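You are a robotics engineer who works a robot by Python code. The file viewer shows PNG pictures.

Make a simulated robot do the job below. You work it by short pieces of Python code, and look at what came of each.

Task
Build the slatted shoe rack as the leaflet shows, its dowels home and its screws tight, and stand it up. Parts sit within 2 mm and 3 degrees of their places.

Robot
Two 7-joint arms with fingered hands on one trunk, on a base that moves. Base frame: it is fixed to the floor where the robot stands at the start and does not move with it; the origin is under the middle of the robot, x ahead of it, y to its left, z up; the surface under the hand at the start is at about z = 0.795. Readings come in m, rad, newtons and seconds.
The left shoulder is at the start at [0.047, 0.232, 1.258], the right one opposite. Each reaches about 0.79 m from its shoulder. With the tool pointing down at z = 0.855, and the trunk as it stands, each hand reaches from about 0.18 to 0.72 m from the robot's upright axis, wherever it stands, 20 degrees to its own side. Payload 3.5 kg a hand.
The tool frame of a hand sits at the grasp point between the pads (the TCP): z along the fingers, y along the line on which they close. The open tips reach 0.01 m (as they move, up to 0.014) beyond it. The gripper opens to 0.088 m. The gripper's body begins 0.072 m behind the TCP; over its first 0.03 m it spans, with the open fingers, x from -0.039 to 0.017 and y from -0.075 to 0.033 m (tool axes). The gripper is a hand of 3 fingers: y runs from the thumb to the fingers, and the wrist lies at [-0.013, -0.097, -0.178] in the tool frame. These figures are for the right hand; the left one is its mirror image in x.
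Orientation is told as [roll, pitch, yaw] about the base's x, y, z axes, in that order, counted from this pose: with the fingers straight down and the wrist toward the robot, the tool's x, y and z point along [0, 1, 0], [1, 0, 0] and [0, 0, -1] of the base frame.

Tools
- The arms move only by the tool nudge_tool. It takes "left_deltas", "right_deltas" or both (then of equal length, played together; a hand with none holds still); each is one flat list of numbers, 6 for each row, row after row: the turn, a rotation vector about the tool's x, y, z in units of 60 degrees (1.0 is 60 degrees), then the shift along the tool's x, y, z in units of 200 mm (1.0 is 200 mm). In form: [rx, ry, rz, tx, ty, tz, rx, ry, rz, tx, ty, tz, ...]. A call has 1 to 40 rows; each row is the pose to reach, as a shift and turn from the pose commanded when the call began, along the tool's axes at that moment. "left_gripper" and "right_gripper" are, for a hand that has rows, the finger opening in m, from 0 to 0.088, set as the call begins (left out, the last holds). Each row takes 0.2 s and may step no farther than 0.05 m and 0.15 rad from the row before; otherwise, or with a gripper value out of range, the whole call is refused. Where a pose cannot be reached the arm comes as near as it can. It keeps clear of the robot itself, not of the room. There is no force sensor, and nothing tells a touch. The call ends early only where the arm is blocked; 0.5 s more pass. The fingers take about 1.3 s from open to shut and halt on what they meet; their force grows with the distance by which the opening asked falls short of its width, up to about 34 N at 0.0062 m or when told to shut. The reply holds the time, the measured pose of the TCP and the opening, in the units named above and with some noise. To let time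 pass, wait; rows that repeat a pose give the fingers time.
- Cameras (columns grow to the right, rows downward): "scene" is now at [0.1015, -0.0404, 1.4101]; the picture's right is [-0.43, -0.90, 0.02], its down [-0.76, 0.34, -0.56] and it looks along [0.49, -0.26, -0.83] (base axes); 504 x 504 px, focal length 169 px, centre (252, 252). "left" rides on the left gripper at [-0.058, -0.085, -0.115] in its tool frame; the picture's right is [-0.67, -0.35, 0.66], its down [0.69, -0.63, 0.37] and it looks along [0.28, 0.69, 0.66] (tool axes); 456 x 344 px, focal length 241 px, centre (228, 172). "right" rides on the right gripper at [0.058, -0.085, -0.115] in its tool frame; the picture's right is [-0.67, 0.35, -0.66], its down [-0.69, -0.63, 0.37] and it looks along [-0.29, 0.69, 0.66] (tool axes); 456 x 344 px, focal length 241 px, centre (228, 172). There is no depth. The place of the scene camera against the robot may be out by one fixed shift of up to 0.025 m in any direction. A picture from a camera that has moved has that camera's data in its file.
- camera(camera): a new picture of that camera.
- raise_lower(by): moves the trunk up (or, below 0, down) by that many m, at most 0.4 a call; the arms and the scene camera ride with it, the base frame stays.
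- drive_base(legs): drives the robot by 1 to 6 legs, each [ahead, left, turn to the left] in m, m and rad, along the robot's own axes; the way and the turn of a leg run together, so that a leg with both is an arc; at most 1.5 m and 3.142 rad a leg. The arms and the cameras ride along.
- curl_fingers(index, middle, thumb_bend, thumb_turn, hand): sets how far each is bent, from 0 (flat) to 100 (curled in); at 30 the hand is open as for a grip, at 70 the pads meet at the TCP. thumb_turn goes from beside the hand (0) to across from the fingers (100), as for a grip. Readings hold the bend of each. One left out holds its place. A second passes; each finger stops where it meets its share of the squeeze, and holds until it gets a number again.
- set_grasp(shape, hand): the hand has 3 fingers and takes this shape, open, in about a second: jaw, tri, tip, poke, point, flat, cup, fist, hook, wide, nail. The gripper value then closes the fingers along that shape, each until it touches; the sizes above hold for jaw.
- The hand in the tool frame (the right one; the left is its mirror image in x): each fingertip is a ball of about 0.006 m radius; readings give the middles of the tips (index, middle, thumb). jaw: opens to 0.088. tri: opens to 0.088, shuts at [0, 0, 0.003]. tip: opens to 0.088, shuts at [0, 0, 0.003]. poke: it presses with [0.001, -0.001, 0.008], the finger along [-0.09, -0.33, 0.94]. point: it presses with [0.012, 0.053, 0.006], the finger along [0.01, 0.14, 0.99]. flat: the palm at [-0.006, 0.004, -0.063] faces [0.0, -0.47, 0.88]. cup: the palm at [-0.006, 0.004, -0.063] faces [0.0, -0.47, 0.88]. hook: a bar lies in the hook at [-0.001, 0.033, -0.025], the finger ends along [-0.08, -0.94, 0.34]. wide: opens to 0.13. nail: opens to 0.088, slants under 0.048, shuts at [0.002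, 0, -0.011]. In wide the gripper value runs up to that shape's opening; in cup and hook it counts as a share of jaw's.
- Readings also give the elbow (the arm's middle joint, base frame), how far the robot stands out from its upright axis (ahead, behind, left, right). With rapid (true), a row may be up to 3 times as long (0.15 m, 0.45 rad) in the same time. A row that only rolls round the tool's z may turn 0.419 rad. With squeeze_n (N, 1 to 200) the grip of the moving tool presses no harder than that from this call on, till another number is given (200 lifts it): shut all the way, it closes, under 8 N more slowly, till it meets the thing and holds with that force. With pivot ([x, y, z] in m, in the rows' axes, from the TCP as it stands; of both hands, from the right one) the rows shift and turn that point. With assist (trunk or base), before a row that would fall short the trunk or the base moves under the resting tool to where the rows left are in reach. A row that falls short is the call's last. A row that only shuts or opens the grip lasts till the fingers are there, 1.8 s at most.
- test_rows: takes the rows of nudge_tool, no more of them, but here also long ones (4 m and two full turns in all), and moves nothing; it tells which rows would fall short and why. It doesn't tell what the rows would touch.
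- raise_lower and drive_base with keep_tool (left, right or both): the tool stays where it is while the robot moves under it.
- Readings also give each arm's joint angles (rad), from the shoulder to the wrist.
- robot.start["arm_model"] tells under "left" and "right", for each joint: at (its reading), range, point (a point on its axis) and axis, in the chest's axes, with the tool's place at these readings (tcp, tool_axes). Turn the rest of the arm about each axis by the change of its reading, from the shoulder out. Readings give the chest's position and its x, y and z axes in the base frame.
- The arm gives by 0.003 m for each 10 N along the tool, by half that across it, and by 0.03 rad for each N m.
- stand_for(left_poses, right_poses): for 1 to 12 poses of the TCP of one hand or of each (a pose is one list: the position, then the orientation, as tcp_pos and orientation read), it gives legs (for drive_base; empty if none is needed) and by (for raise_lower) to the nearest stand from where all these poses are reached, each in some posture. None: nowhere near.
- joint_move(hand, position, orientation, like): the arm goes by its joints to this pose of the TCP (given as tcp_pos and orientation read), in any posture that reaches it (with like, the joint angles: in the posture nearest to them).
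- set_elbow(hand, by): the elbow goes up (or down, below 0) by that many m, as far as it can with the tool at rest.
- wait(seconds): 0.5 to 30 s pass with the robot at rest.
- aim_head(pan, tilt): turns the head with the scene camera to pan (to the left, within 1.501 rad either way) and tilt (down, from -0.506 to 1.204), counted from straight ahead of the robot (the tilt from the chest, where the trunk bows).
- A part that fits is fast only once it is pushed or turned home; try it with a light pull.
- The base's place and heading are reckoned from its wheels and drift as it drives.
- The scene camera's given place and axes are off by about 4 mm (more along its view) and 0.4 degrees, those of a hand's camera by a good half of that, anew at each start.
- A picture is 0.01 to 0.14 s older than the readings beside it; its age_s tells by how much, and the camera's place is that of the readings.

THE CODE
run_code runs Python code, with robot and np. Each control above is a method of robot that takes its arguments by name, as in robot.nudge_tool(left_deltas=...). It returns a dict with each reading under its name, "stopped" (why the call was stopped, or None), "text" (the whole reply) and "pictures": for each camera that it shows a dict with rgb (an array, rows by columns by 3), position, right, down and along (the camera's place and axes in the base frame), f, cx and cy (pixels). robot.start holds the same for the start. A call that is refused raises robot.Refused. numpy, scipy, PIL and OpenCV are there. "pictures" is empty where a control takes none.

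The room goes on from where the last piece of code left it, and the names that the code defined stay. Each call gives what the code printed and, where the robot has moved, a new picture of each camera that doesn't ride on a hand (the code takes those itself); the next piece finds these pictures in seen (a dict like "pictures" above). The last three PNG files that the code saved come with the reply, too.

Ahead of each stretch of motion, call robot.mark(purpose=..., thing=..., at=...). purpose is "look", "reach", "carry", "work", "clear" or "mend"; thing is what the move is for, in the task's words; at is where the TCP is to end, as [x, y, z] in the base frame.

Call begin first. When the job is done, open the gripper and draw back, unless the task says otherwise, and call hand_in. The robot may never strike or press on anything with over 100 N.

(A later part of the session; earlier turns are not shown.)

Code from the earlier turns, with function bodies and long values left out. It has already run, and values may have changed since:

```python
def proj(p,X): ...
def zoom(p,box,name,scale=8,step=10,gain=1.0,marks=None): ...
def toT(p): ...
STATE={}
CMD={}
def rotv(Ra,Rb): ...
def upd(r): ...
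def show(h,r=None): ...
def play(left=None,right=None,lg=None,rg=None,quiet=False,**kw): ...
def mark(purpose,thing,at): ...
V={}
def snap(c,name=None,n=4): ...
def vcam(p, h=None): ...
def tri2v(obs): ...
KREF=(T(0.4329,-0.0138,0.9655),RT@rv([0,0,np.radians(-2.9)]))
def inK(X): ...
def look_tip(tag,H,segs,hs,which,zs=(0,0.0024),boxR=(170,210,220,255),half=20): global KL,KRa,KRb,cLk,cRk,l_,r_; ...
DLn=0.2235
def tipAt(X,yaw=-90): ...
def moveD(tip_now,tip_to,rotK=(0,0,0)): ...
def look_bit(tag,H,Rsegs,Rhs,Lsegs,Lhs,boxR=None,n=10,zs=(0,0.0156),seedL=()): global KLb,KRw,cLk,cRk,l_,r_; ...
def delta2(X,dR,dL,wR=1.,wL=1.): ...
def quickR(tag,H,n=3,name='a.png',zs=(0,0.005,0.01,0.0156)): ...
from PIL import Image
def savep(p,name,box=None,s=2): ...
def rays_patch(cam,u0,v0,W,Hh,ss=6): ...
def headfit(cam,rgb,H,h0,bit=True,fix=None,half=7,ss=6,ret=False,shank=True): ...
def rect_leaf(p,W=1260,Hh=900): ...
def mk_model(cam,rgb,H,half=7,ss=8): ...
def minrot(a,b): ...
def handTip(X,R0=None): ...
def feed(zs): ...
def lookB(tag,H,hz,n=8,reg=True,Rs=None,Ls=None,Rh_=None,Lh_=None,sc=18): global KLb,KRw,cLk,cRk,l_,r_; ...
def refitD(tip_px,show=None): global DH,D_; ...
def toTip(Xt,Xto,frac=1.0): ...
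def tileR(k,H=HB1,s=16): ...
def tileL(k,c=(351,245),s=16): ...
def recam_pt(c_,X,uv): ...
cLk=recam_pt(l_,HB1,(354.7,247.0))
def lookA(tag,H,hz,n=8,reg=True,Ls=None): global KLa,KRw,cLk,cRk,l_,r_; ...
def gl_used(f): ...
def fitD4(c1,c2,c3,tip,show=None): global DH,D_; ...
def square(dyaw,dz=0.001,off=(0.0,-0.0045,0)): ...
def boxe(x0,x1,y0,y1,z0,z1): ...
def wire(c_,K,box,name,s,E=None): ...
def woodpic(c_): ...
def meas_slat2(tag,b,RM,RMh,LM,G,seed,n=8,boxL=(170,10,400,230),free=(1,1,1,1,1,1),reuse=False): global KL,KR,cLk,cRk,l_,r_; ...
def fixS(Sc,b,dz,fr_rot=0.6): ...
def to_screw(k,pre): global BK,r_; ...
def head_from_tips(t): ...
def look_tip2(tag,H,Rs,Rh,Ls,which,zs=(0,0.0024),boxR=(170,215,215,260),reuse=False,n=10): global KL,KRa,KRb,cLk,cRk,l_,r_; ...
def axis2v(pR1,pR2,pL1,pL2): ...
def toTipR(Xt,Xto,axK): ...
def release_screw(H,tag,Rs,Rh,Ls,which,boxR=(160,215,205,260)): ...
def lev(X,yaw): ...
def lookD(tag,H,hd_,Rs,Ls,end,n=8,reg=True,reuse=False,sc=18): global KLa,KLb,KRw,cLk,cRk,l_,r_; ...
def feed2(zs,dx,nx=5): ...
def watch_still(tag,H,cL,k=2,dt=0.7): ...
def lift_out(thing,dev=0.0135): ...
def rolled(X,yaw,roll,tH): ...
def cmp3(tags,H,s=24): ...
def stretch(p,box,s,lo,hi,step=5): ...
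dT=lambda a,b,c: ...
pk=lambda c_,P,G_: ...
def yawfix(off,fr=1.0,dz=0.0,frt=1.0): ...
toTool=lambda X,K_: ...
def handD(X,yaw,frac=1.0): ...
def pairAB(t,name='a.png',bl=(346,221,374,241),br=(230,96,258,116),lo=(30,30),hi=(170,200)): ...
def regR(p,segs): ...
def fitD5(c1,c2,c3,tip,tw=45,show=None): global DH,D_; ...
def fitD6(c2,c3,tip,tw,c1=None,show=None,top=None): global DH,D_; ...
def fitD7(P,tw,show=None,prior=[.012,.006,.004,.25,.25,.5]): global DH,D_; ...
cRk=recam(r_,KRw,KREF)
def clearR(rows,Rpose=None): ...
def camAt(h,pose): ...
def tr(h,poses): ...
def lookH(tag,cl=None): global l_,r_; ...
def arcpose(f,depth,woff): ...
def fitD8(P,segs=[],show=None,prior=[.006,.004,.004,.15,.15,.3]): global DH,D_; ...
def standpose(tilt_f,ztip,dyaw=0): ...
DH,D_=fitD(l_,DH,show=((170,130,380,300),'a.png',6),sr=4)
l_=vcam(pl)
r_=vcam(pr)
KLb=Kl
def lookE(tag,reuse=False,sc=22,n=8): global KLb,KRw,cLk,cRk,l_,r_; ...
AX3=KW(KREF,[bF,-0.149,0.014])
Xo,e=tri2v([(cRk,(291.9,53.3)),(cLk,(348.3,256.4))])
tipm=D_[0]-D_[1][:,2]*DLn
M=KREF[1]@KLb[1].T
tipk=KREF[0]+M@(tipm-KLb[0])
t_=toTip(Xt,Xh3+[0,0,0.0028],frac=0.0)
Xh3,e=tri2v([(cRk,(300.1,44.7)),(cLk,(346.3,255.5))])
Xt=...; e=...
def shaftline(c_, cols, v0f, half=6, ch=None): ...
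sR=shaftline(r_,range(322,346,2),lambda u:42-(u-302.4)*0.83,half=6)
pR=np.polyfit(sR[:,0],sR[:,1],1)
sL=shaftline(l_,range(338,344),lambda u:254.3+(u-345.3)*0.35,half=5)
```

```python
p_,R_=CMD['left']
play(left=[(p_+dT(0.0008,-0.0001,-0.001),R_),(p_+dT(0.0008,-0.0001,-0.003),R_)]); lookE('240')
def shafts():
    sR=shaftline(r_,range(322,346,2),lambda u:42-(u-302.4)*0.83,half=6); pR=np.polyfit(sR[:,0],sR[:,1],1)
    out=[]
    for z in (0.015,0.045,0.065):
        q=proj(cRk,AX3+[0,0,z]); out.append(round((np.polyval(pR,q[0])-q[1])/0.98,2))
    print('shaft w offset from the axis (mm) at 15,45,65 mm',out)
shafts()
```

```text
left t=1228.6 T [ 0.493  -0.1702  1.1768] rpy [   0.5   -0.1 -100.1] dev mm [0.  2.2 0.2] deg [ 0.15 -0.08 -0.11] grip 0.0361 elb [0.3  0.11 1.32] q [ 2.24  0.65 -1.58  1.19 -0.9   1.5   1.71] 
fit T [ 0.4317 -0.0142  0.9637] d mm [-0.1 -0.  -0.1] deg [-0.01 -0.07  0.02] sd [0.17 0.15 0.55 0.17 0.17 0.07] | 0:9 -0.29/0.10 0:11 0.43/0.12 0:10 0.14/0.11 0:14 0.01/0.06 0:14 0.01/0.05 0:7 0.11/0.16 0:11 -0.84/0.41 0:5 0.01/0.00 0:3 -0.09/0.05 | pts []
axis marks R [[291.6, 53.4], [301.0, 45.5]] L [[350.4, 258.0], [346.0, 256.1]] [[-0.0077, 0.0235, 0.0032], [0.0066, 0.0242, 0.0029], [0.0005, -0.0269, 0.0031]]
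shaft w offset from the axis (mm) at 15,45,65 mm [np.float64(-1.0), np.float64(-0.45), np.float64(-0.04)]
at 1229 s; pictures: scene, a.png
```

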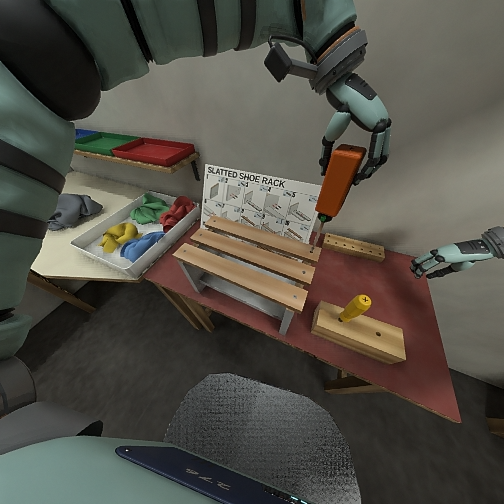

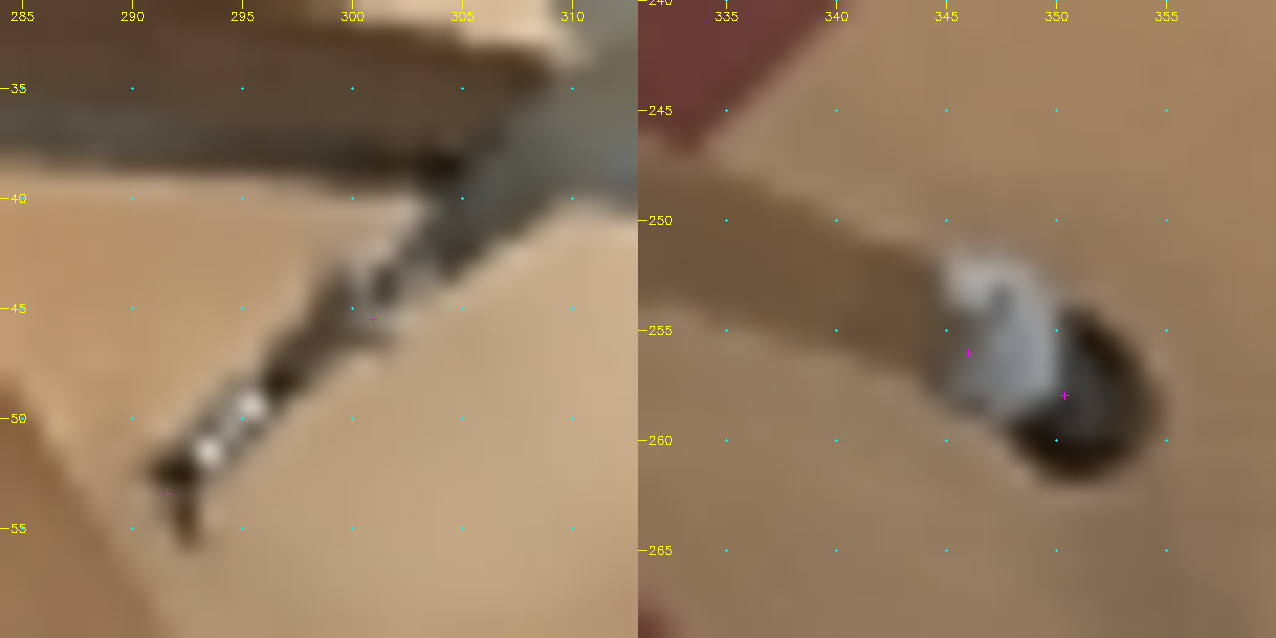

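```python
p_,R_=CMD['left']
play(left=[(p_+dT(0.0,0.0,-0.0015),R_),(p_+dT(0.0003,0.0,-0.0028),R_),(p_+dT(0.0008,0.0001,-0.003),R_)]); lookE('241'); shafts()
```

```text
left t=1229.4 T [ 0.4921 -0.1715  1.1762] rpy [   0.6   -0.1 -100.2] dev mm [-1.8  0.8  2.6] deg [ 0.14 -0.13 -0.17] grip 0.0364 elb [0.3  0.12 1.32] q [ 2.24  0.65 -1.59  1.19 -0.9   1.5   1.71] 
fit T [ 0.4306 -0.0161  0.9644] d mm [-0.   0.   0.1] deg [-0.01 -0.05  0.02] sd [0.17 0.15 0.54 0.17 0.16 0.07] | 0:10 -0.32/0.14 0:11 0.43/0.13 0:10 0.13/0.12 0:14 0.00/0.06 0:14 -0.05/0.12 0:7 0.09/0.17 0:11 -0.76/0.42 0:5 0.00/0.10 0:3 0.00/0.08 | pts []
axis marks R [[291.8, 53.8], [301.1, 46.0]] L [[349.9, 257.5], [345.5, 255.6]] [[-0.0077, 0.0235, 0.0032], [0.0069, 0.0231, 0.0024], [0.0005, -0.0269, 0.0031]]
shaft w offset from the axis (mm) at 15,45,65 mm [np.float64(-1.89), np.float64(-1.27), np.float64(-0.83)]
at 1229 s; pictures: scene, a.png
```

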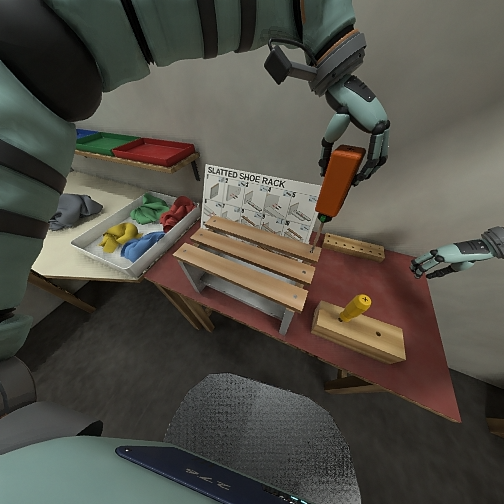

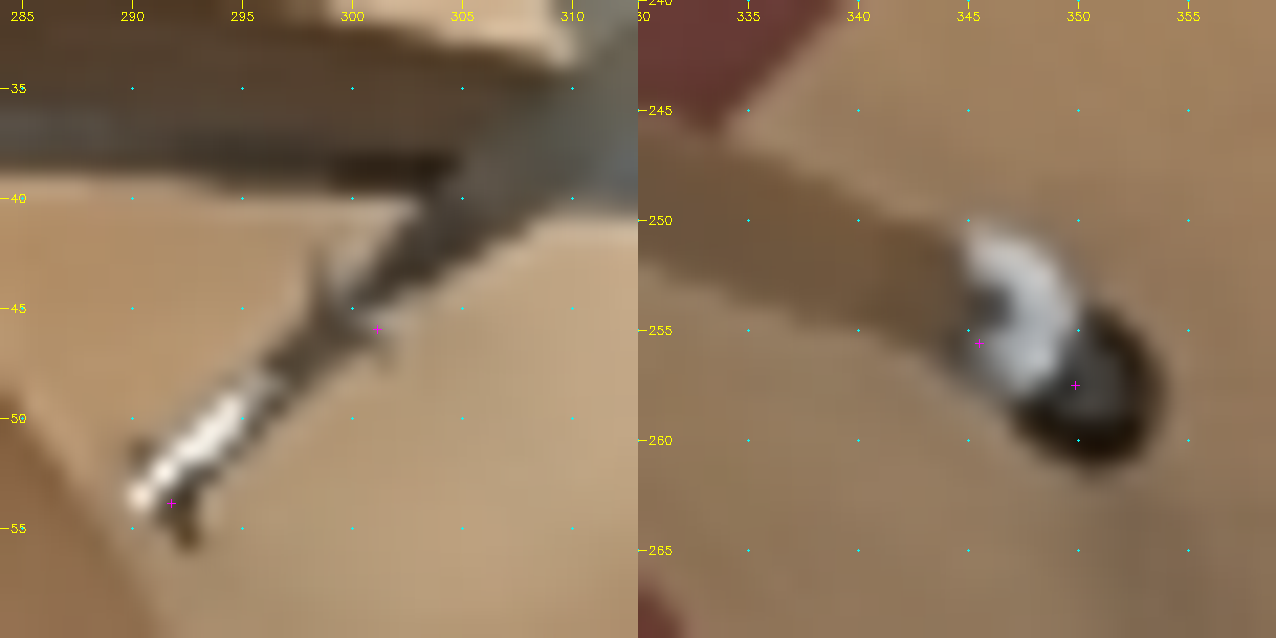

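```python
p_,R_=CMD['left']
mark('work','last screw',p_-[0,0,0.02])
play(left=[(p_+dT(0.0008,0.0,0.001),R_),(p_+dT(0.0016,0.0,0.001),R_)]); lookE('242'); shafts()
```

```text
left t=1230.3 T [ 0.4954 -0.1723  1.1748] rpy [   0.5   -0.1 -100.2] dev mm [0.  0.  0.2] deg [ 0.22 -0.03 -0.17] grip 0.0364 elb [0.31 0.11 1.32] q [ 2.24  0.64 -1.59  1.18 -0.9   1.5   1.7 ] 
fit T [ 0.4312 -0.0159  0.9648] d mm [0. 0. 0.] deg [-0.    0.   -0.01] sd [0.17 0.15 0.55 0.17 0.15 0.07] | 0:9 -0.29/0.14 0:11 0.40/0.21 0:9 0.12/0.11 0:14 0.01/0.04 0:14 0.02/0.10 0:7 0.09/0.17 0:10 -0.60/0.38 0:5 -0.00/0.00 0:3 -0.01/0.05 | pts []
axis marks R [[291.6, 53.3], [300.9, 45.5]] L [[351.3, 256.1], [346.9, 254.1]] [[-0.0077, 0.0235, 0.0032], [0.0069, 0.0231, 0.0024], [0.0005, -0.0269, 0.0031]]
shaft w offset from the axis (mm) at 15,45,65 mm [np.float64(-1.56), np.float64(-0.56), np.float64(0.17)]
at 1230 s; pictures: scene, a.png
```

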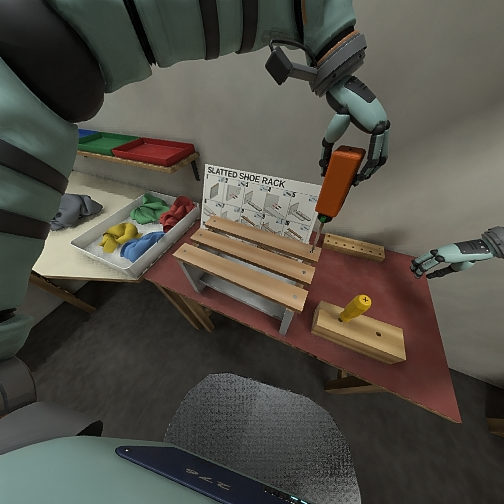

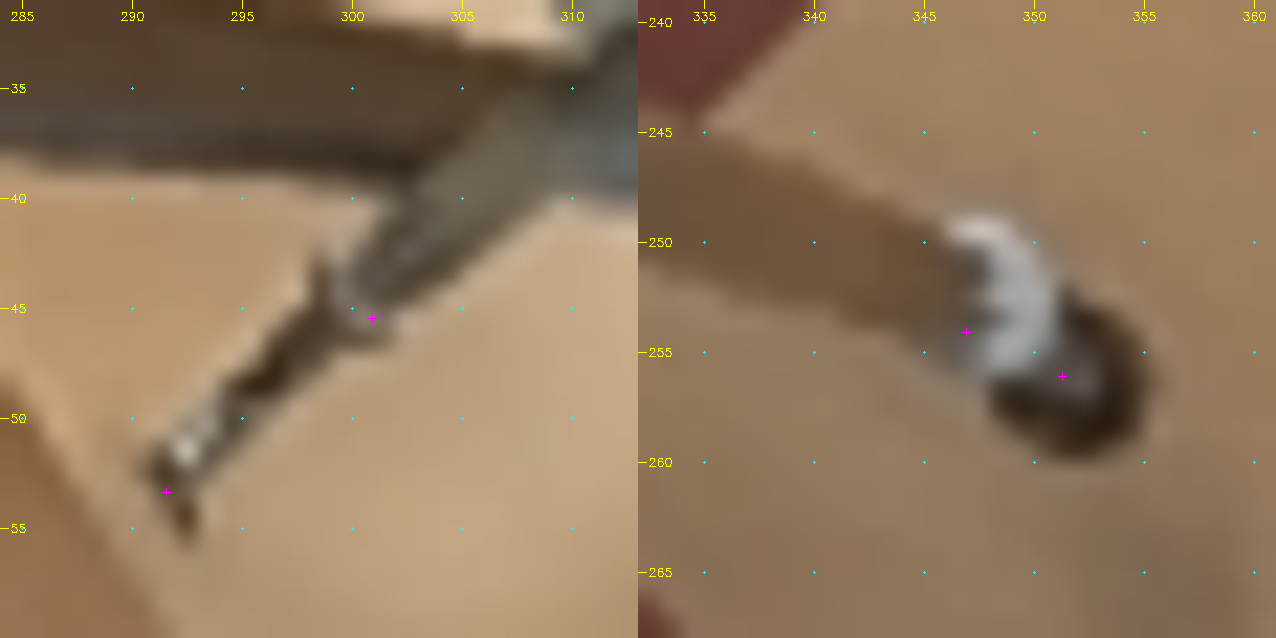

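```python
p_,R_=CMD['left']
play(left=[(p_+dT(0.0,0.0003,0.0015),R_),(p_+dT(0.0,0.0005,0.0015),R_)]); lookE('243'); shafts()
```

```text
left t=1230.9 T [ 0.4969 -0.1719  1.1761] rpy [   0.6   -0.1 -100.2] dev mm [ 1.5 -0.2 -0. ] deg [ 0.2  -0.14 -0.17] grip 0.0365 elb [0.31 0.11 1.32] q [ 2.24  0.64 -1.59  1.17 -0.9   1.51  1.7 ] 
fit T [ 0.4329 -0.0159  0.9642] d mm [ 0.  -0.  -0.1] deg [ 0.   -0.   -0.02] sd [0.17 0.15 0.55 0.17 0.15 0.07] | 0:9 -0.30/0.13 0:11 0.40/0.16 0:9 0.10/0.09 0:14 -0.02/0.05 0:14 0.01/0.06 0:7 0.03/0.18 0:10 -0.65/0.38 0:5 -0.03/0.00 0:3 0.16/0.08 | pts []
axis marks R [[291.5, 53.4], [300.9, 45.5]] L [[351.6, 256.0], [347.3, 254.0]] [[-0.0077, 0.0235, 0.0032], [0.0069, 0.0231, 0.0024], [0.0005, -0.0269, 0.0031]]
shaft w offset from the axis (mm) at 15,45,65 mm [np.float64(2.4), np.float64(1.07), np.float64(0.09)]
at 1231 s; pictures: scene, a.png
```

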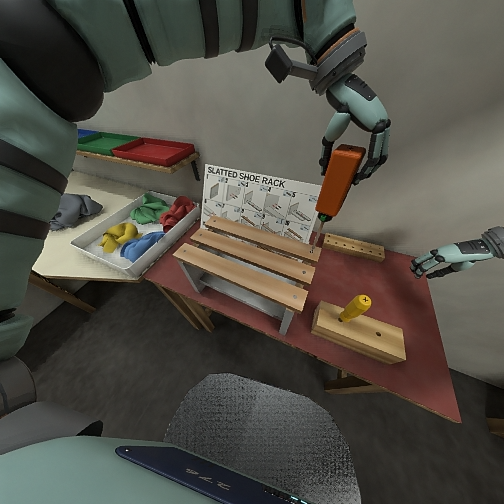

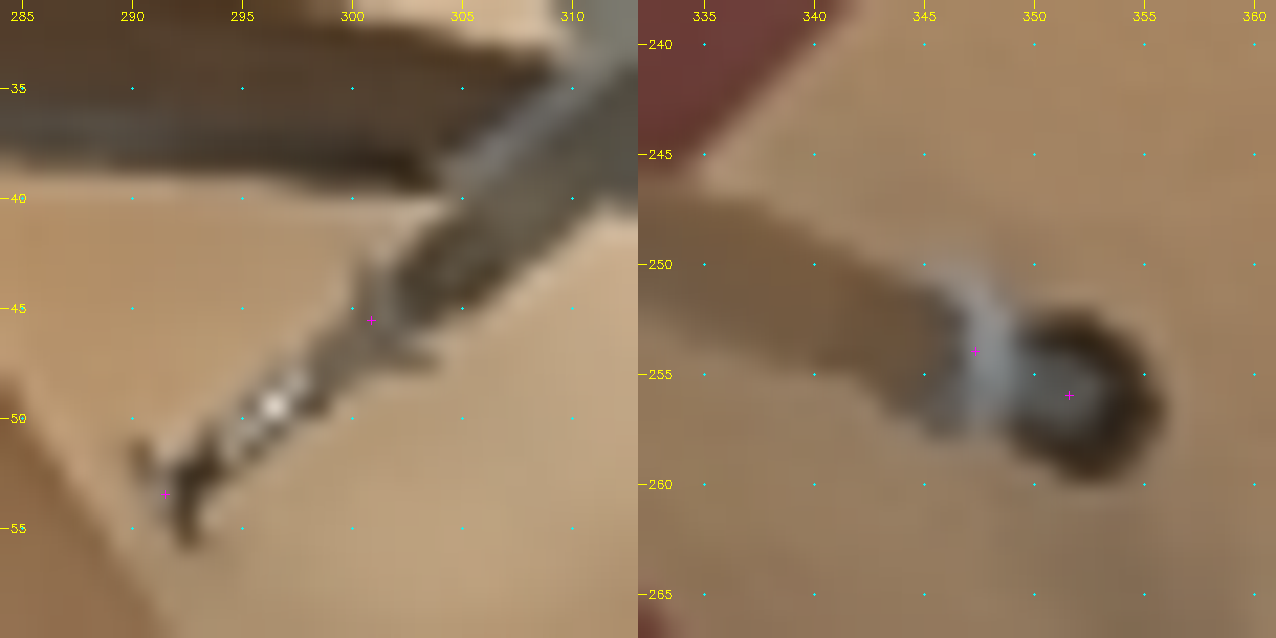

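```python
Xh3,e=tri2v([(cRk,(302.1,45.6)),(cLk,(345.6,253.9))]); print('head - axis',(toT(Xh3-AX3)*1000).round(1),e)
p_,R_=CMD['left']
play(left=[(p_+dT(-0.0006,0.0006,0.0),R_),(p_+dT(-0.0010,0.0009,0.0),R_)]); lookE('244'); shafts()
```

```text
head - axis [ 1.1 -0.9 16.3] [[-0.0, -0.0], [-0.0, 0.0]]
left t=1231.4 T [ 0.4944 -0.1703  1.1753] rpy [   0.5   -0.1 -100.1] dev mm [-0.   0.6 -0.8] deg [ 0.22 -0.03 -0.05] grip 0.0365 elb [0.3  0.12 1.32] q [ 2.24  0.65 -1.59  1.19 -0.9   1.5   1.7 ] 
fit T [ 0.4311 -0.0161  0.9642] d mm [-0.  0.  0.] deg [ 0.01 -0.02  0.02] sd [0.17 0.15 0.54 0.17 0.15 0.07] | 0:10 -0.25/0.12 0:11 0.51/0.16 0:10 0.20/0.12 0:14 0.01/0.06 0:14 -0.01/0.04 0:8 0.05/0.23 0:11 -0.77/0.39 0:5 0.02/0.04 0:3 -0.08/0.59 | pts []
axis marks R [[291.5, 53.4], [300.9, 45.5]] L [[349.5, 255.7], [345.1, 253.7]] [[-0.0077, 0.0235, 0.0032], [0.0069, 0.0231, 0.0024], [0.0005, -0.0269, 0.0031]]
shaft w offset from the axis (mm) at 15,45,65 mm [np.float64(0.96), np.float64(0.91), np.float64(0.87)]
at 1231 s; pictures: scene, a.png
```

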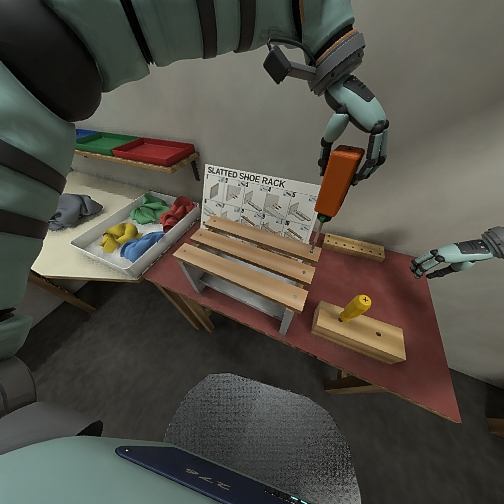

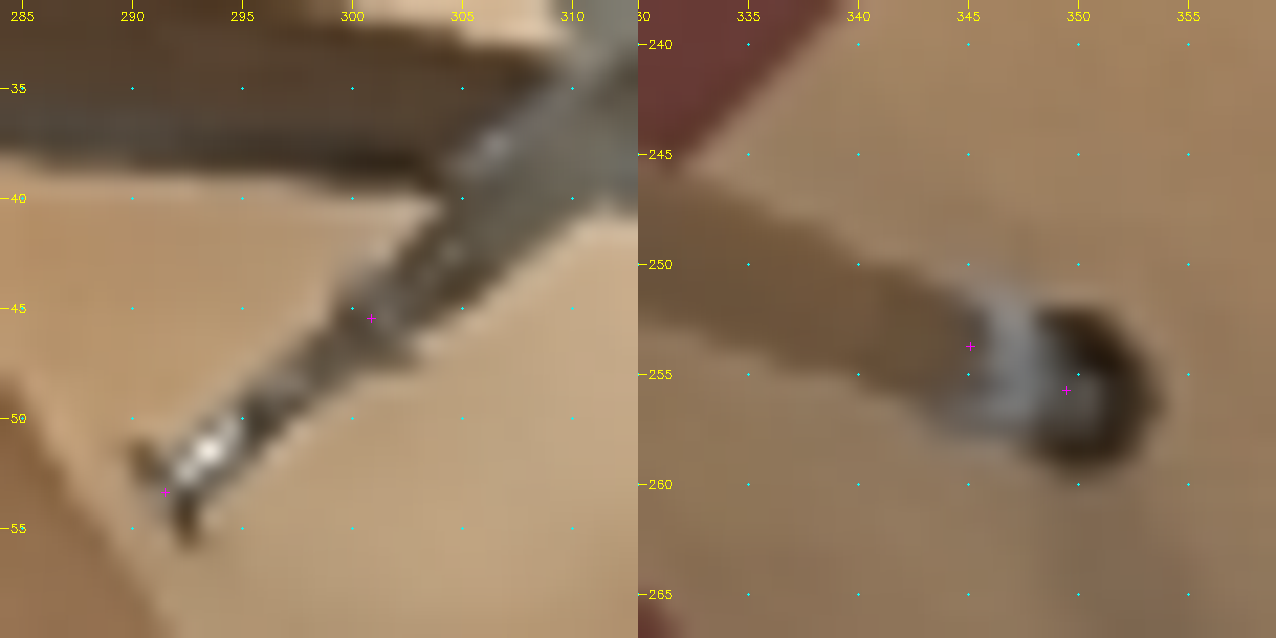

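```python
p_,R_=CMD['left']
zs=[0.0005,0.002,0.004,0.006]+[0.0065+0.00026*i for i in range(10)]
mark('work','last screw',p_-[0,0,0.024])
rows=[(p_+dT(-0.0003,0,-z),R_) for z in zs]
play(left=rows,squeeze_n=16); lookE('245',n=3); shafts()
```

```text
left t=1234.7 T [ 0.4928 -0.17    1.1722] rpy [  0.5  -0.2 -99.9] dev mm [-1.3  0.9  4.9] deg [ 0.04 -0.06  0.06] grip 0.0341 elb [0.31 0.11 1.31] q [ 2.23  0.65 -1.59  1.2  -0.9   1.48  1.72] 
fit T [ 0.4307 -0.0157  0.9646] d mm [-0. -0. -0.] deg [-0.   -0.02  0.01] sd [0.17 0.16 0.55 0.17 0.15 0.07] | 0:10 -0.25/0.14 0:11 0.60/0.20 0:10 0.14/0.08 0:14 -0.00/0.06 0:14 0.00/0.03 0:7 0.10/0.26 0:11 -0.59/0.36 0:5 -0.00/0.04 0:3 -0.00/0.24 | pts []
axis marks R [[291.6, 53.8], [301.0, 46.0]] L [[348.4, 256.1], [343.9, 254.1]] [[-0.0076, 0.0229, 0.0034], [0.0083, 0.0214, 0.0031], [-0.0007, -0.0265, 0.0022]]
shaft w offset from the axis (mm) at 15,45,65 mm [np.float64(0.62), np.float64(0.18), np.float64(-0.14)]
at 1237 s; pictures: scene, a.png
```

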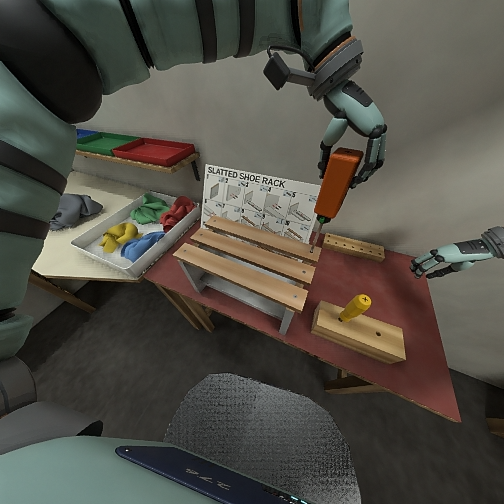

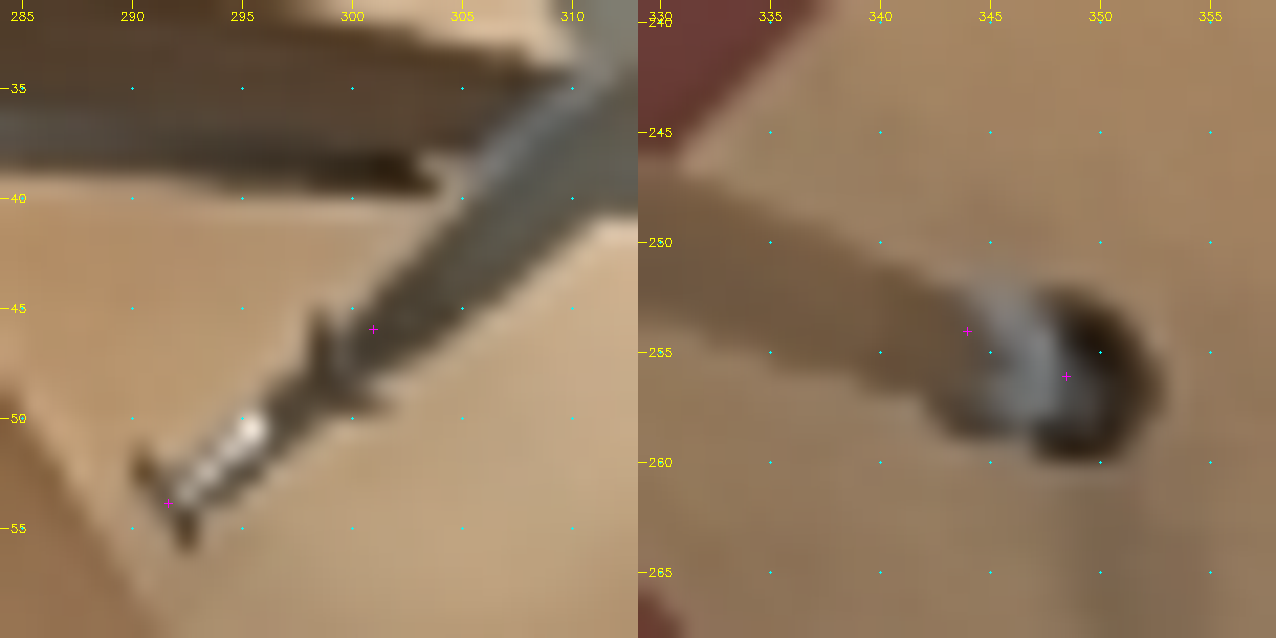

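```python
p_,R_=CMD['left']
zs=[0.001,0.002]+[0.0023+0.00026*i for i in range(24)]
rows=[(p_+dT(0,0,-z),R_) for z in zs]
play(left=rows,squeeze_n=18); lookE('246',n=2); shafts()
```

```text
left t=1243.7 T [ 0.4922 -0.1701  1.166 ] rpy [  0.6  -0.3 -99.6] dev mm [-1.9  0.8  7. ] deg [-0.03 -0.1   0.4 ] grip 0.0337 elb [0.31 0.12 1.31] q [ 2.22  0.66 -1.59  1.22 -0.9   1.46  1.73] 
fit T [ 0.4302 -0.0161  0.9646] d mm [-0.  0. -0.] deg [-0.01 -0.02  0.  ] sd [0.17 0.15 0.53 0.17 0.15 0.07] | 0:10 -0.20/0.15 0:11 0.70/0.17 0:10 0.10/0.09 0:14 0.00/0.07 0:14 0.00/0.07 0:7 0.09/0.18 0:11 -0.80/0.39 0:5 -0.00/0.04 0:3 0.10/0.69 | pts []
axis marks R [[291.7, 53.4], [301.1, 45.5]] L [[346.2, 255.3], [341.6, 253.2]] [[-0.0071, 0.0237, 0.0044], [0.0082, 0.0224, 0.0026], [0.0002, -0.0245, 0.0018]]
shaft w offset from the axis (mm) at 15,45,65 mm [np.float64(1.34), np.float64(0.41), np.float64(-0.26)]
at 1246 s; pictures: scene, a.png
```

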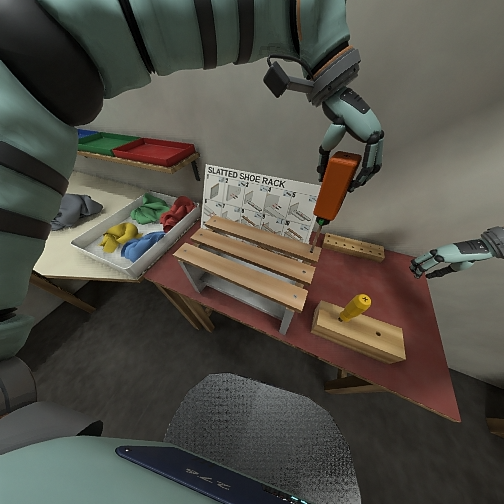

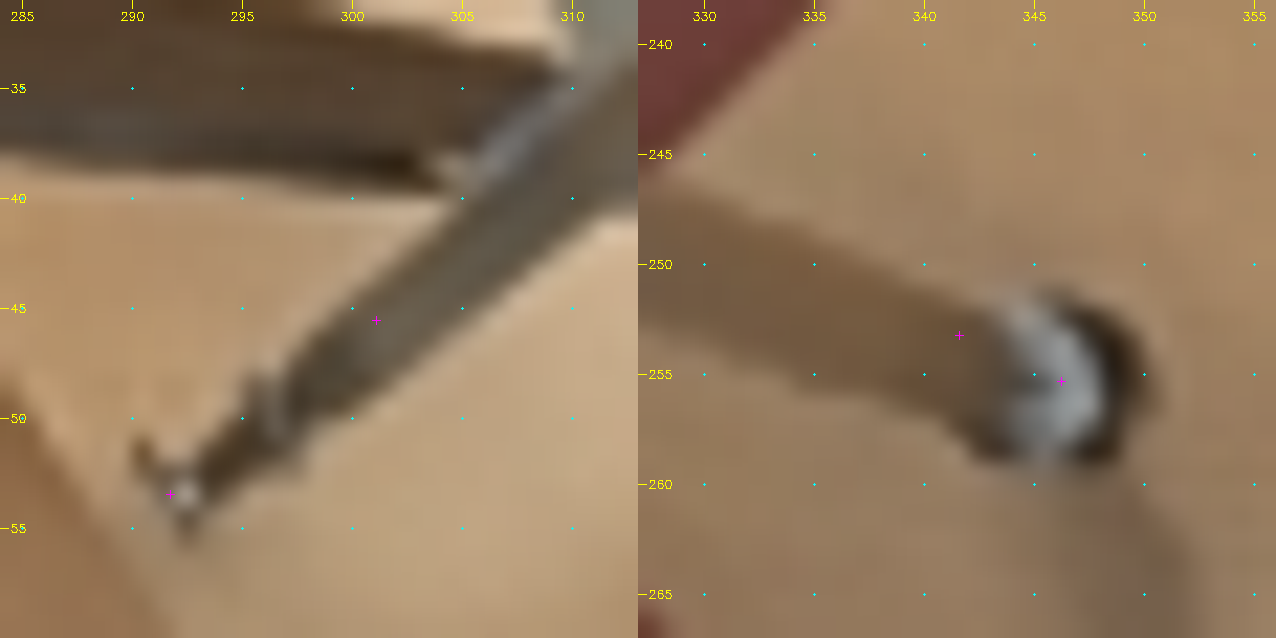

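```python
zs=[0.001,0.0016]+[0.0019+0.00027*i for i in range(26)]
play(left=feed2(zs,0.003),squeeze_n=20); pr=snap('right','R247',n=2); pl=snap('left','L247',n=2); r_=vcam(pr); l_=vcam(pl); lookE('247',reuse=True); shafts()
zoom(l_,(200,130,400,320),'b.png',scale=4,step=20,gain=1.4)
```

```text
left t=1253.0 T [ 0.4963 -0.1694  1.1595] rpy [  0.7  -0.1 -99.5] dev mm [-0.7  2.   9.2] deg [ 0.18 -0.26  0.46] grip 0.0337 elb [0.31 0.12 1.31] q [ 2.21  0.65 -1.59  1.22 -0.9   1.45  1.73] 
fit T [ 0.431  -0.0143  0.9659] d mm [ 0. -0. -0.] deg [ 0.    0.01 -0.02] sd [0.18 0.15 0.52 0.17 0.15 0.07] | 0:9 -0.29/0.11 0:11 0.40/0.16 0:9 0.12/0.08 0:14 -0.02/0.06 0:14 0.00/0.07 0:7 0.01/0.15 0:10 -0.67/0.39 0:5 -0.14/0.00 0:3 0.96/0.49 | pts []
axis marks R [[291.9, 53.9], [301.3, 46.1]] L [[346.6, 252.0], [341.9, 249.8]] [[-0.0079, 0.0228, 0.0027], [0.0069, 0.0212, 0.0029], [0.0004, -0.0269, 0.0027]]
shaft w offset from the axis (mm) at 15,45,65 mm [np.float64(0.28), np.float64(-0.13), np.float64(-0.42)]
at 1255 s; pictures: scene, a.png, b.png
```

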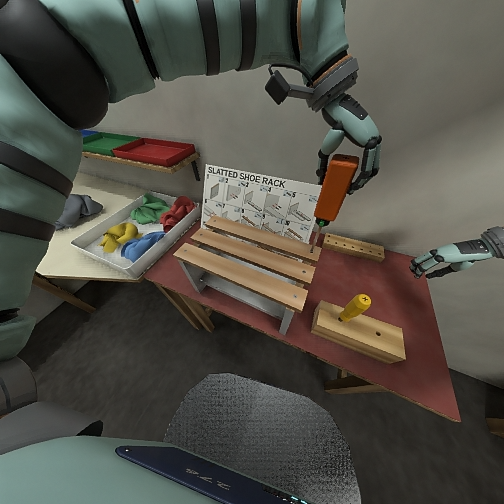

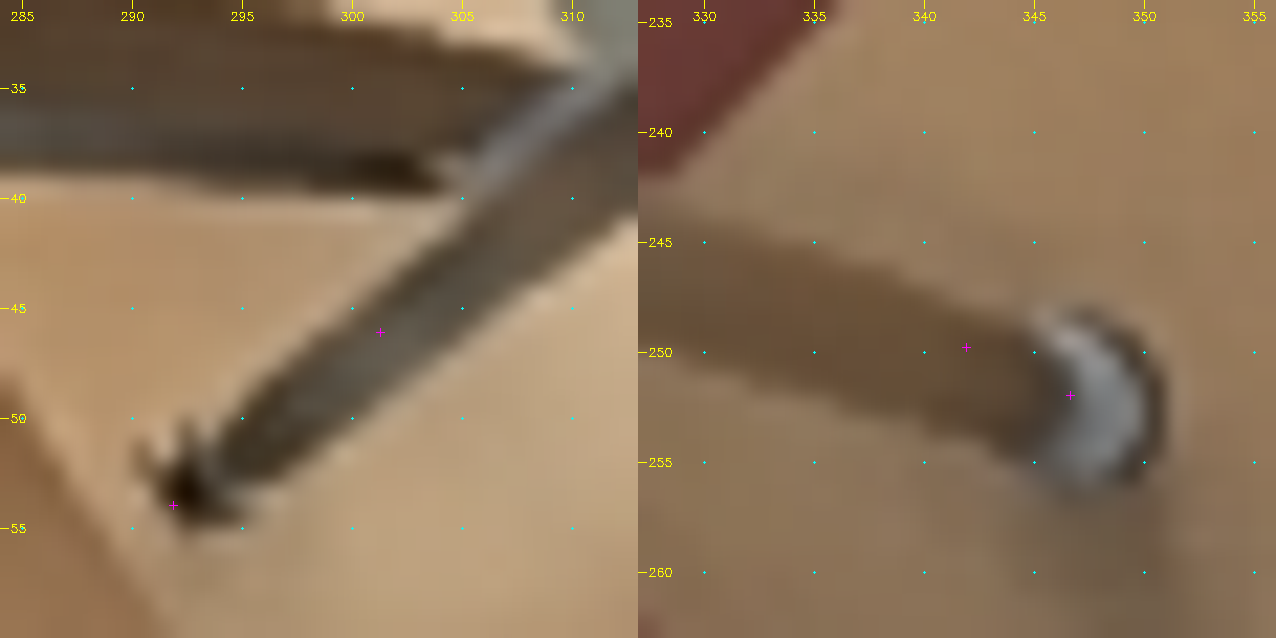

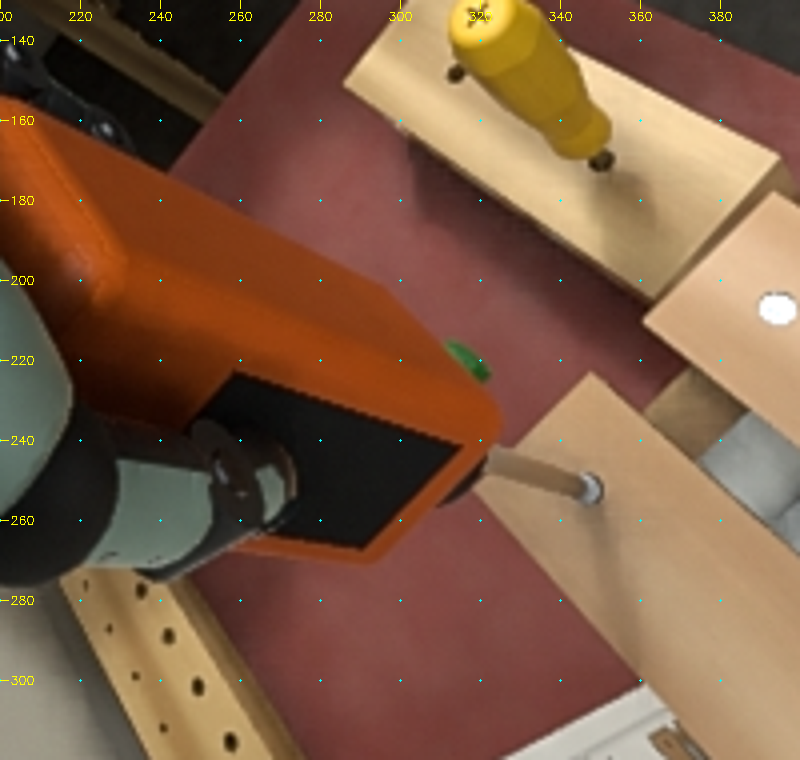

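```python
zs=[0.001,0.002,0.003,0.0038,0.0044,0.005,0.0055,0.006,0.006,0.006]
play(left=feed2(zs,0.001),squeeze_n=22)
def tiles(tags,s=22):
    uL=proj(cLk,AX3).astype(int)
    Image.fromarray(np.vstack([np.hstack([tileR('R'+t,AX3,s=s) for t in tags]),np.hstack([tileL('L'+t,(int(uL[0]),int(uL[1])),s=s) for t in tags])])).save('a.png')
snap('right','R248_0',n=2); snap('left','L248_0',n=2); print(STATE['left_fingertips'])
r=robot.wait(seconds=0.7); upd(r); show('left'); snap('right','R248_1',n=2); snap('left','L248_1',n=2); print(STATE['left_fingertips'])
tiles(['247','248_0','248_1'])
```

```text
left t=1257.7 T [ 0.4953 -0.1711  1.1542] rpy [  0.5  -0.1 -99.4] dev mm [-2.8  0.5  9.9] deg [ 0.15 -0.08  0.58] grip 0.0342 elb [0.31 0.12 1.31] q [ 2.2   0.65 -1.59  1.22 -0.9   1.44  1.73] 
[[-0.0078, 0.0241, 0.0034], [0.0081, 0.0188, 0.0017], [-0.0114, -0.0251, 0.0023]]
left t=1259.0 T [ 0.4974 -0.1717  1.1535] rpy [  0.5  -0.1 -99.3] dev mm [-0.6 -0.1  9.2] deg [ 0.21 -0.09  0.75] grip 0.0338 elb [0.31 0.12 1.31] q [ 2.2   0.65 -1.59  1.22 -0.9   1.44  1.74] 
[[-0.0078, 0.0241, 0.0034], [0.0086, 0.0166, 0.0006], [-0.0137, -0.026, 0.0027]]
at 1259 s; pictures: scene, a.png
```

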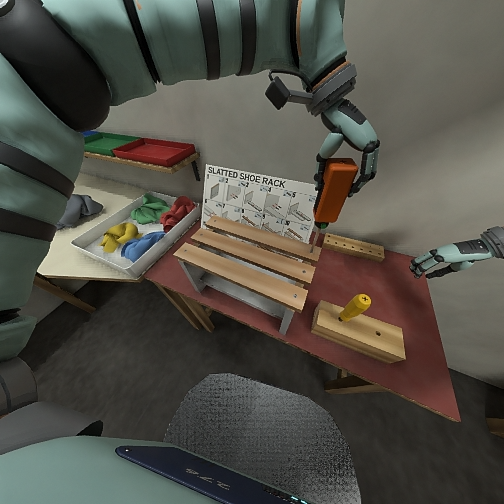

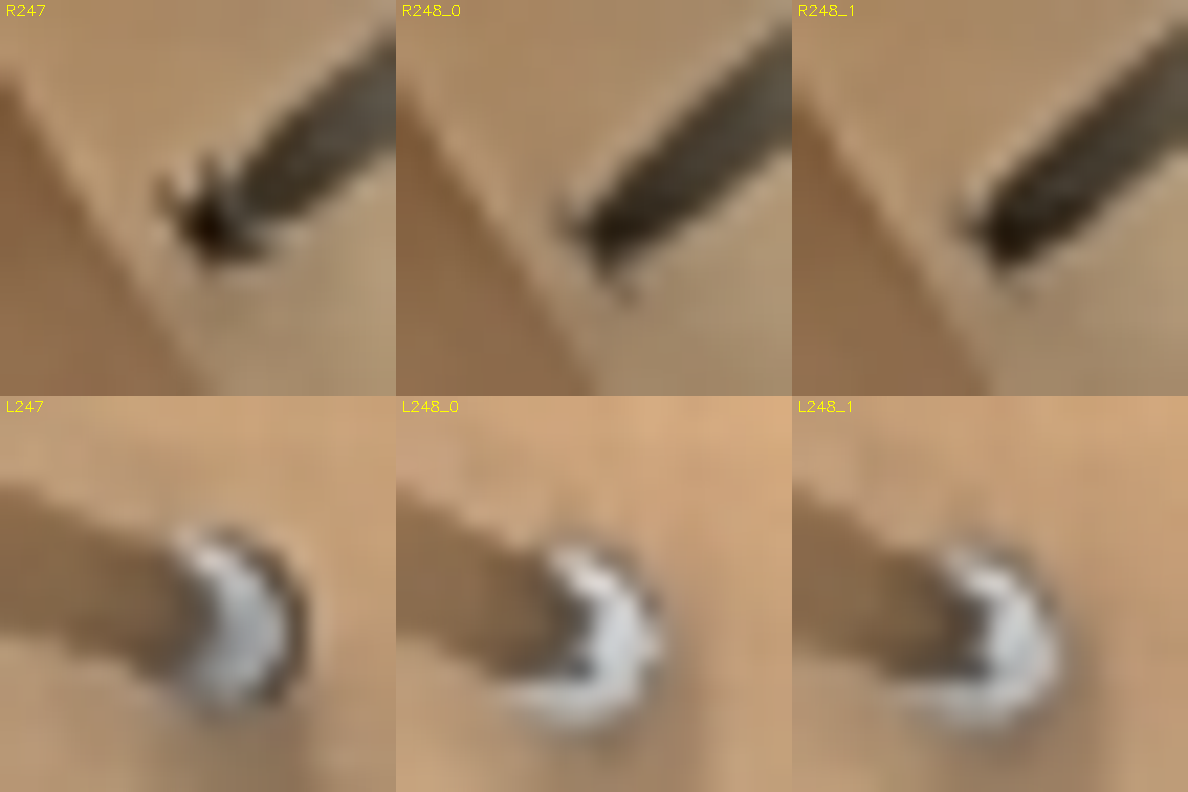

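```python
l_=vcam(V['L248_1']); r_=vcam(V['R248_1'])
zoom(l_,(200,170,380,300),'b.png',scale=6,step=10,gain=1.5)
lookE('248',reuse=True); shafts()
for k in ['L173_2','L174_1','L186_2','L187_2','L225_2','L227_1']:
    p=V[k]; print(k,'zdev',round((p['tcp'][0]-p['cmd'][0])[2]*1000,1),'yawdev',np.degrees(rotv(p['tcp'][1]@p['cmd'][1].T)).round(2),p['tips'].tolist())
```

```text
fit T [ 0.4323 -0.016   0.9653] d mm [-0.  0.  0.] deg [-0.01  0.01  0.01] sd [0.17 0.15 0.51 0.17 0.15 0.07] | 0:9 -0.30/0.12 0:11 0.40/0.24 0:9 0.20/0.11 0:14 0.01/0.06 0:14 -0.01/0.06 0:7 0.09/0.12 0:10 -0.51/0.41 0:5 0.12/0.07 0:3 -1.18/0.14 | pts []
axis marks R [[291.9, 54.1], [301.3, 46.3]] L [[344.8, 252.7], [339.9, 250.5]] [[-0.0078, 0.0241, 0.0034], [0.0086, 0.0166, 0.0006], [-0.0137, -0.026, 0.0027]]
shaft w offset from the axis (mm) at 15,45,65 mm [np.float64(-0.22), np.float64(-0.35), np.float64(-0.45)]
Traceback (most recent call last):
  File "code756", line 5, in <module>
    p=V[k]; print(k,'zdev',round((p['tcp'][0]-p['cmd'][0])[2]*1000,1),'yawdev',np.degrees(rotv(p['tcp'][1]@p['cmd'][1].T)).round(2),p['tips'].tolist())
                                                                                          ~~~~^^^^^^^^^^^^^^^^^^^^^^^^^^^
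TypeError: rotv() missing 1 required positional argument: 'Rb'
at 1259 s; pictures: b.png, a.png
```

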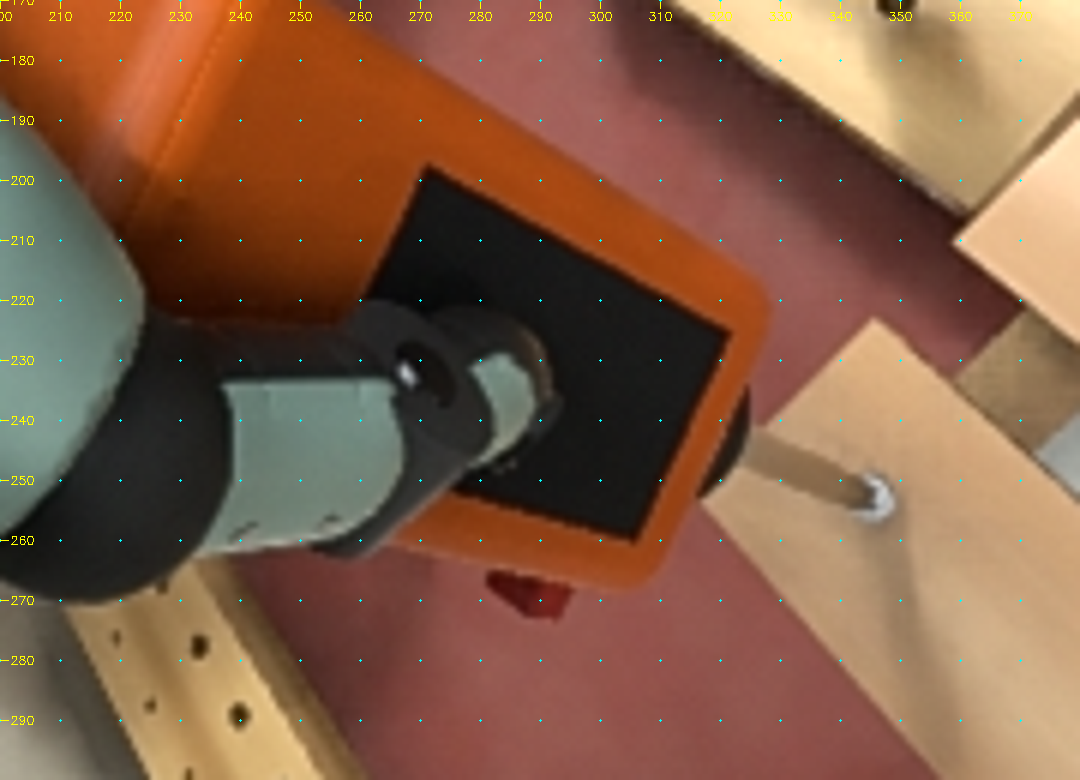

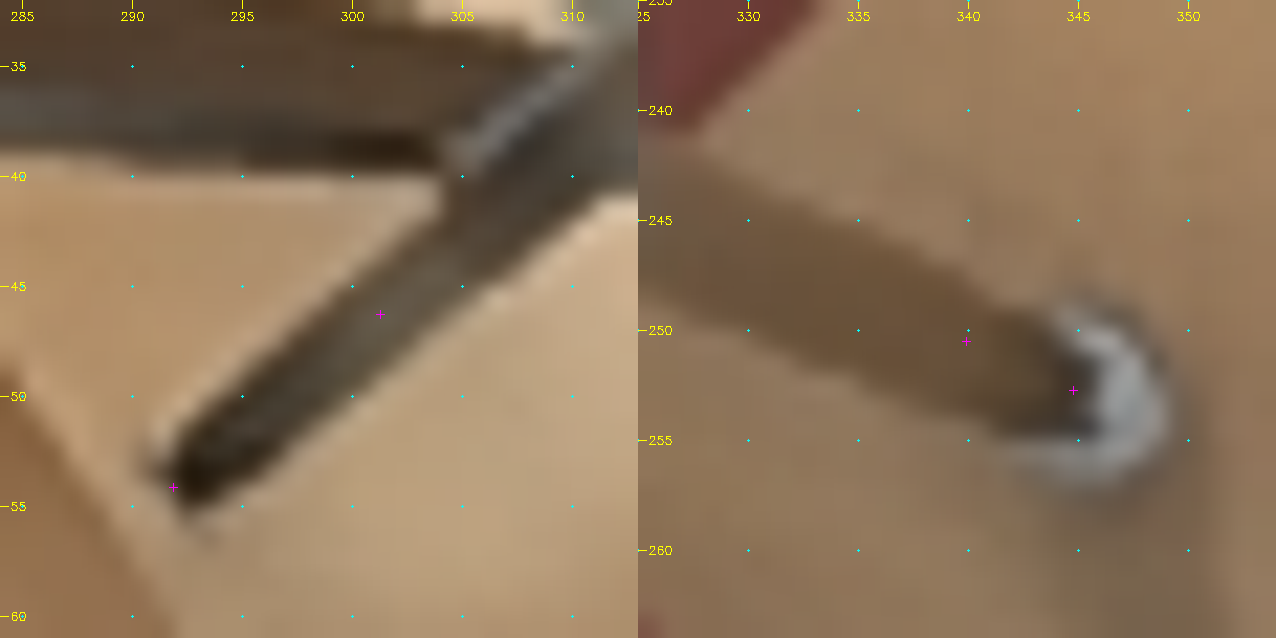

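```python
from scipy.spatial.transform import Rotation as Rot_
for k in ['L173_0','L173_2','L174_0','L174_1','L186_0','L186_2','L187_0','L187_2','L218_3','L223_2','L224_2','L225_0','L225_2','L227_1','L248_0','L248_1']:
    if k in V:
        p=V[k]; print(k,'zdev',round((p['tcp'][0]-p['cmd'][0])[2]*1000,1),'yawdev',np.degrees(Rot_.from_matrix(p['tcp'][1]@p['cmd'][1].T).as_rotvec()).round(2),p['tips'].tolist())
Image.fromarray(np.vstack([np.hstack([zoom(V[k],(200,170,380,300),None,scale=3,step=1000,gain=1.5) for k in ks]) for ks in (['L174_1','L187_2','L225_2'],['L227_1','L248_0','L248_1'])])).save('a.png')
```

```text
L173_0 zdev 12.6 yawdev [-0.52 -0.1   0.98] [[-0.0062, 0.0237, 0.0045], [0.009, 0.0175, 0.0015], [-0.0179, -0.0236, 0.001]]
L173_2 zdev 11.6 yawdev [-0.46  0.01  1.04] [[-0.0062, 0.0237, 0.0045], [0.0073, 0.0168, 0.002], [-0.0179, -0.0236, 0.001]]
L174_0 zdev 13.2 yawdev [-0.58 -0.16  1.21] [[-0.0062, 0.0237, 0.0045], [0.0073, 0.0168, 0.002], [-0.0179, -0.0236, 0.001]]
L174_1 zdev 14.3 yawdev [-0.46 -0.16  1.21] [[-0.0062, 0.0237, 0.0045], [0.0073, 0.0168, 0.002], [-0.0167, -0.0238, 0.0012]]
L186_0 zdev 10.5 yawdev [-0.08 -0.61  0.92] [[-0.0054, 0.024, 0.0045], [0.0093, 0.0169, 0.0022], [-0.0173, -0.0247, 0.0019]]
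L186_2 zdev 10.7 yawdev [-0.23 -0.66  0.86] [[-0.0054, 0.024, 0.0045], [0.0093, 0.0169, 0.0022], [-0.0173, -0.0247, 0.0019]]
L187_0 zdev 13.5 yawdev [-0.13 -0.71  1.15] [[-0.0054, 0.024, 0.0045], [0.0093, 0.0169, 0.0022], [-0.0173, -0.0247, 0.0019]]
L187_2 zdev 13.3 yawdev [-0.13 -0.71  1.21] [[-0.0055, 0.0248, 0.0039], [0.0093, 0.0169, 0.0022], [-0.0179, -0.0245, 0.0006]]
L218_3 zdev 4.5 yawdev [ 0.04 -0.31  0.12] [[-0.006, 0.025, 0.0024], [0.0085, 0.0178, 0.0027], [-0.0166, -0.0254, 0.0016]]
L223_2 zdev 10.7 yawdev [-0.17 -0.42  0.7 ] [[-0.0047, 0.024, 0.0042], [0.0092, 0.0181, 0.0023], [-0.0164, -0.0227, 0.0004]]
L224_2 zdev 13.7 yawdev [-0.27 -0.57  0.81] [[-0.0054, 0.0262, 0.0039], [0.0097, 0.0191, 0.0027], [-0.0166, -0.0209, 0.0015]]
L225_0 zdev 12.2 yawdev [-0.2  -0.77  0.92] [[-0.0072, 0.0231, 0.003], [0.0099, 0.0203, 0.0019], [-0.018, -0.0185, 0.0017]]
L225_2 zdev 10.6 yawdev [-0.2  -0.53  0.81] [[-0.0074, 0.02, 0.0028], [0.0111, 0.0207, 0.0035], [-0.0175, -0.0178, 0.0008]]
L227_1 zdev 11.1 yawdev [-0.42 -0.71  1.04] [[-0.0068, 0.018, 0.0035], [0.0106, 0.0234, 0.0043], [-0.0158, -0.0175, -0.0006]]
L248_0 zdev 9.9 yawdev [ 0.12 -0.12  0.58] [[-0.0078, 0.0241, 0.0034], [0.0081, 0.0188, 0.0017], [-0.0114, -0.0251, 0.0023]]
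L248_1 zdev 9.2 yawdev [ 0.17 -0.14  0.75] [[-0.0078, 0.0241, 0.0034], [0.0086, 0.0166, 0.0006], [-0.0137, -0.026, 0.0027]]
at 1259 s; pictures: a.png
```

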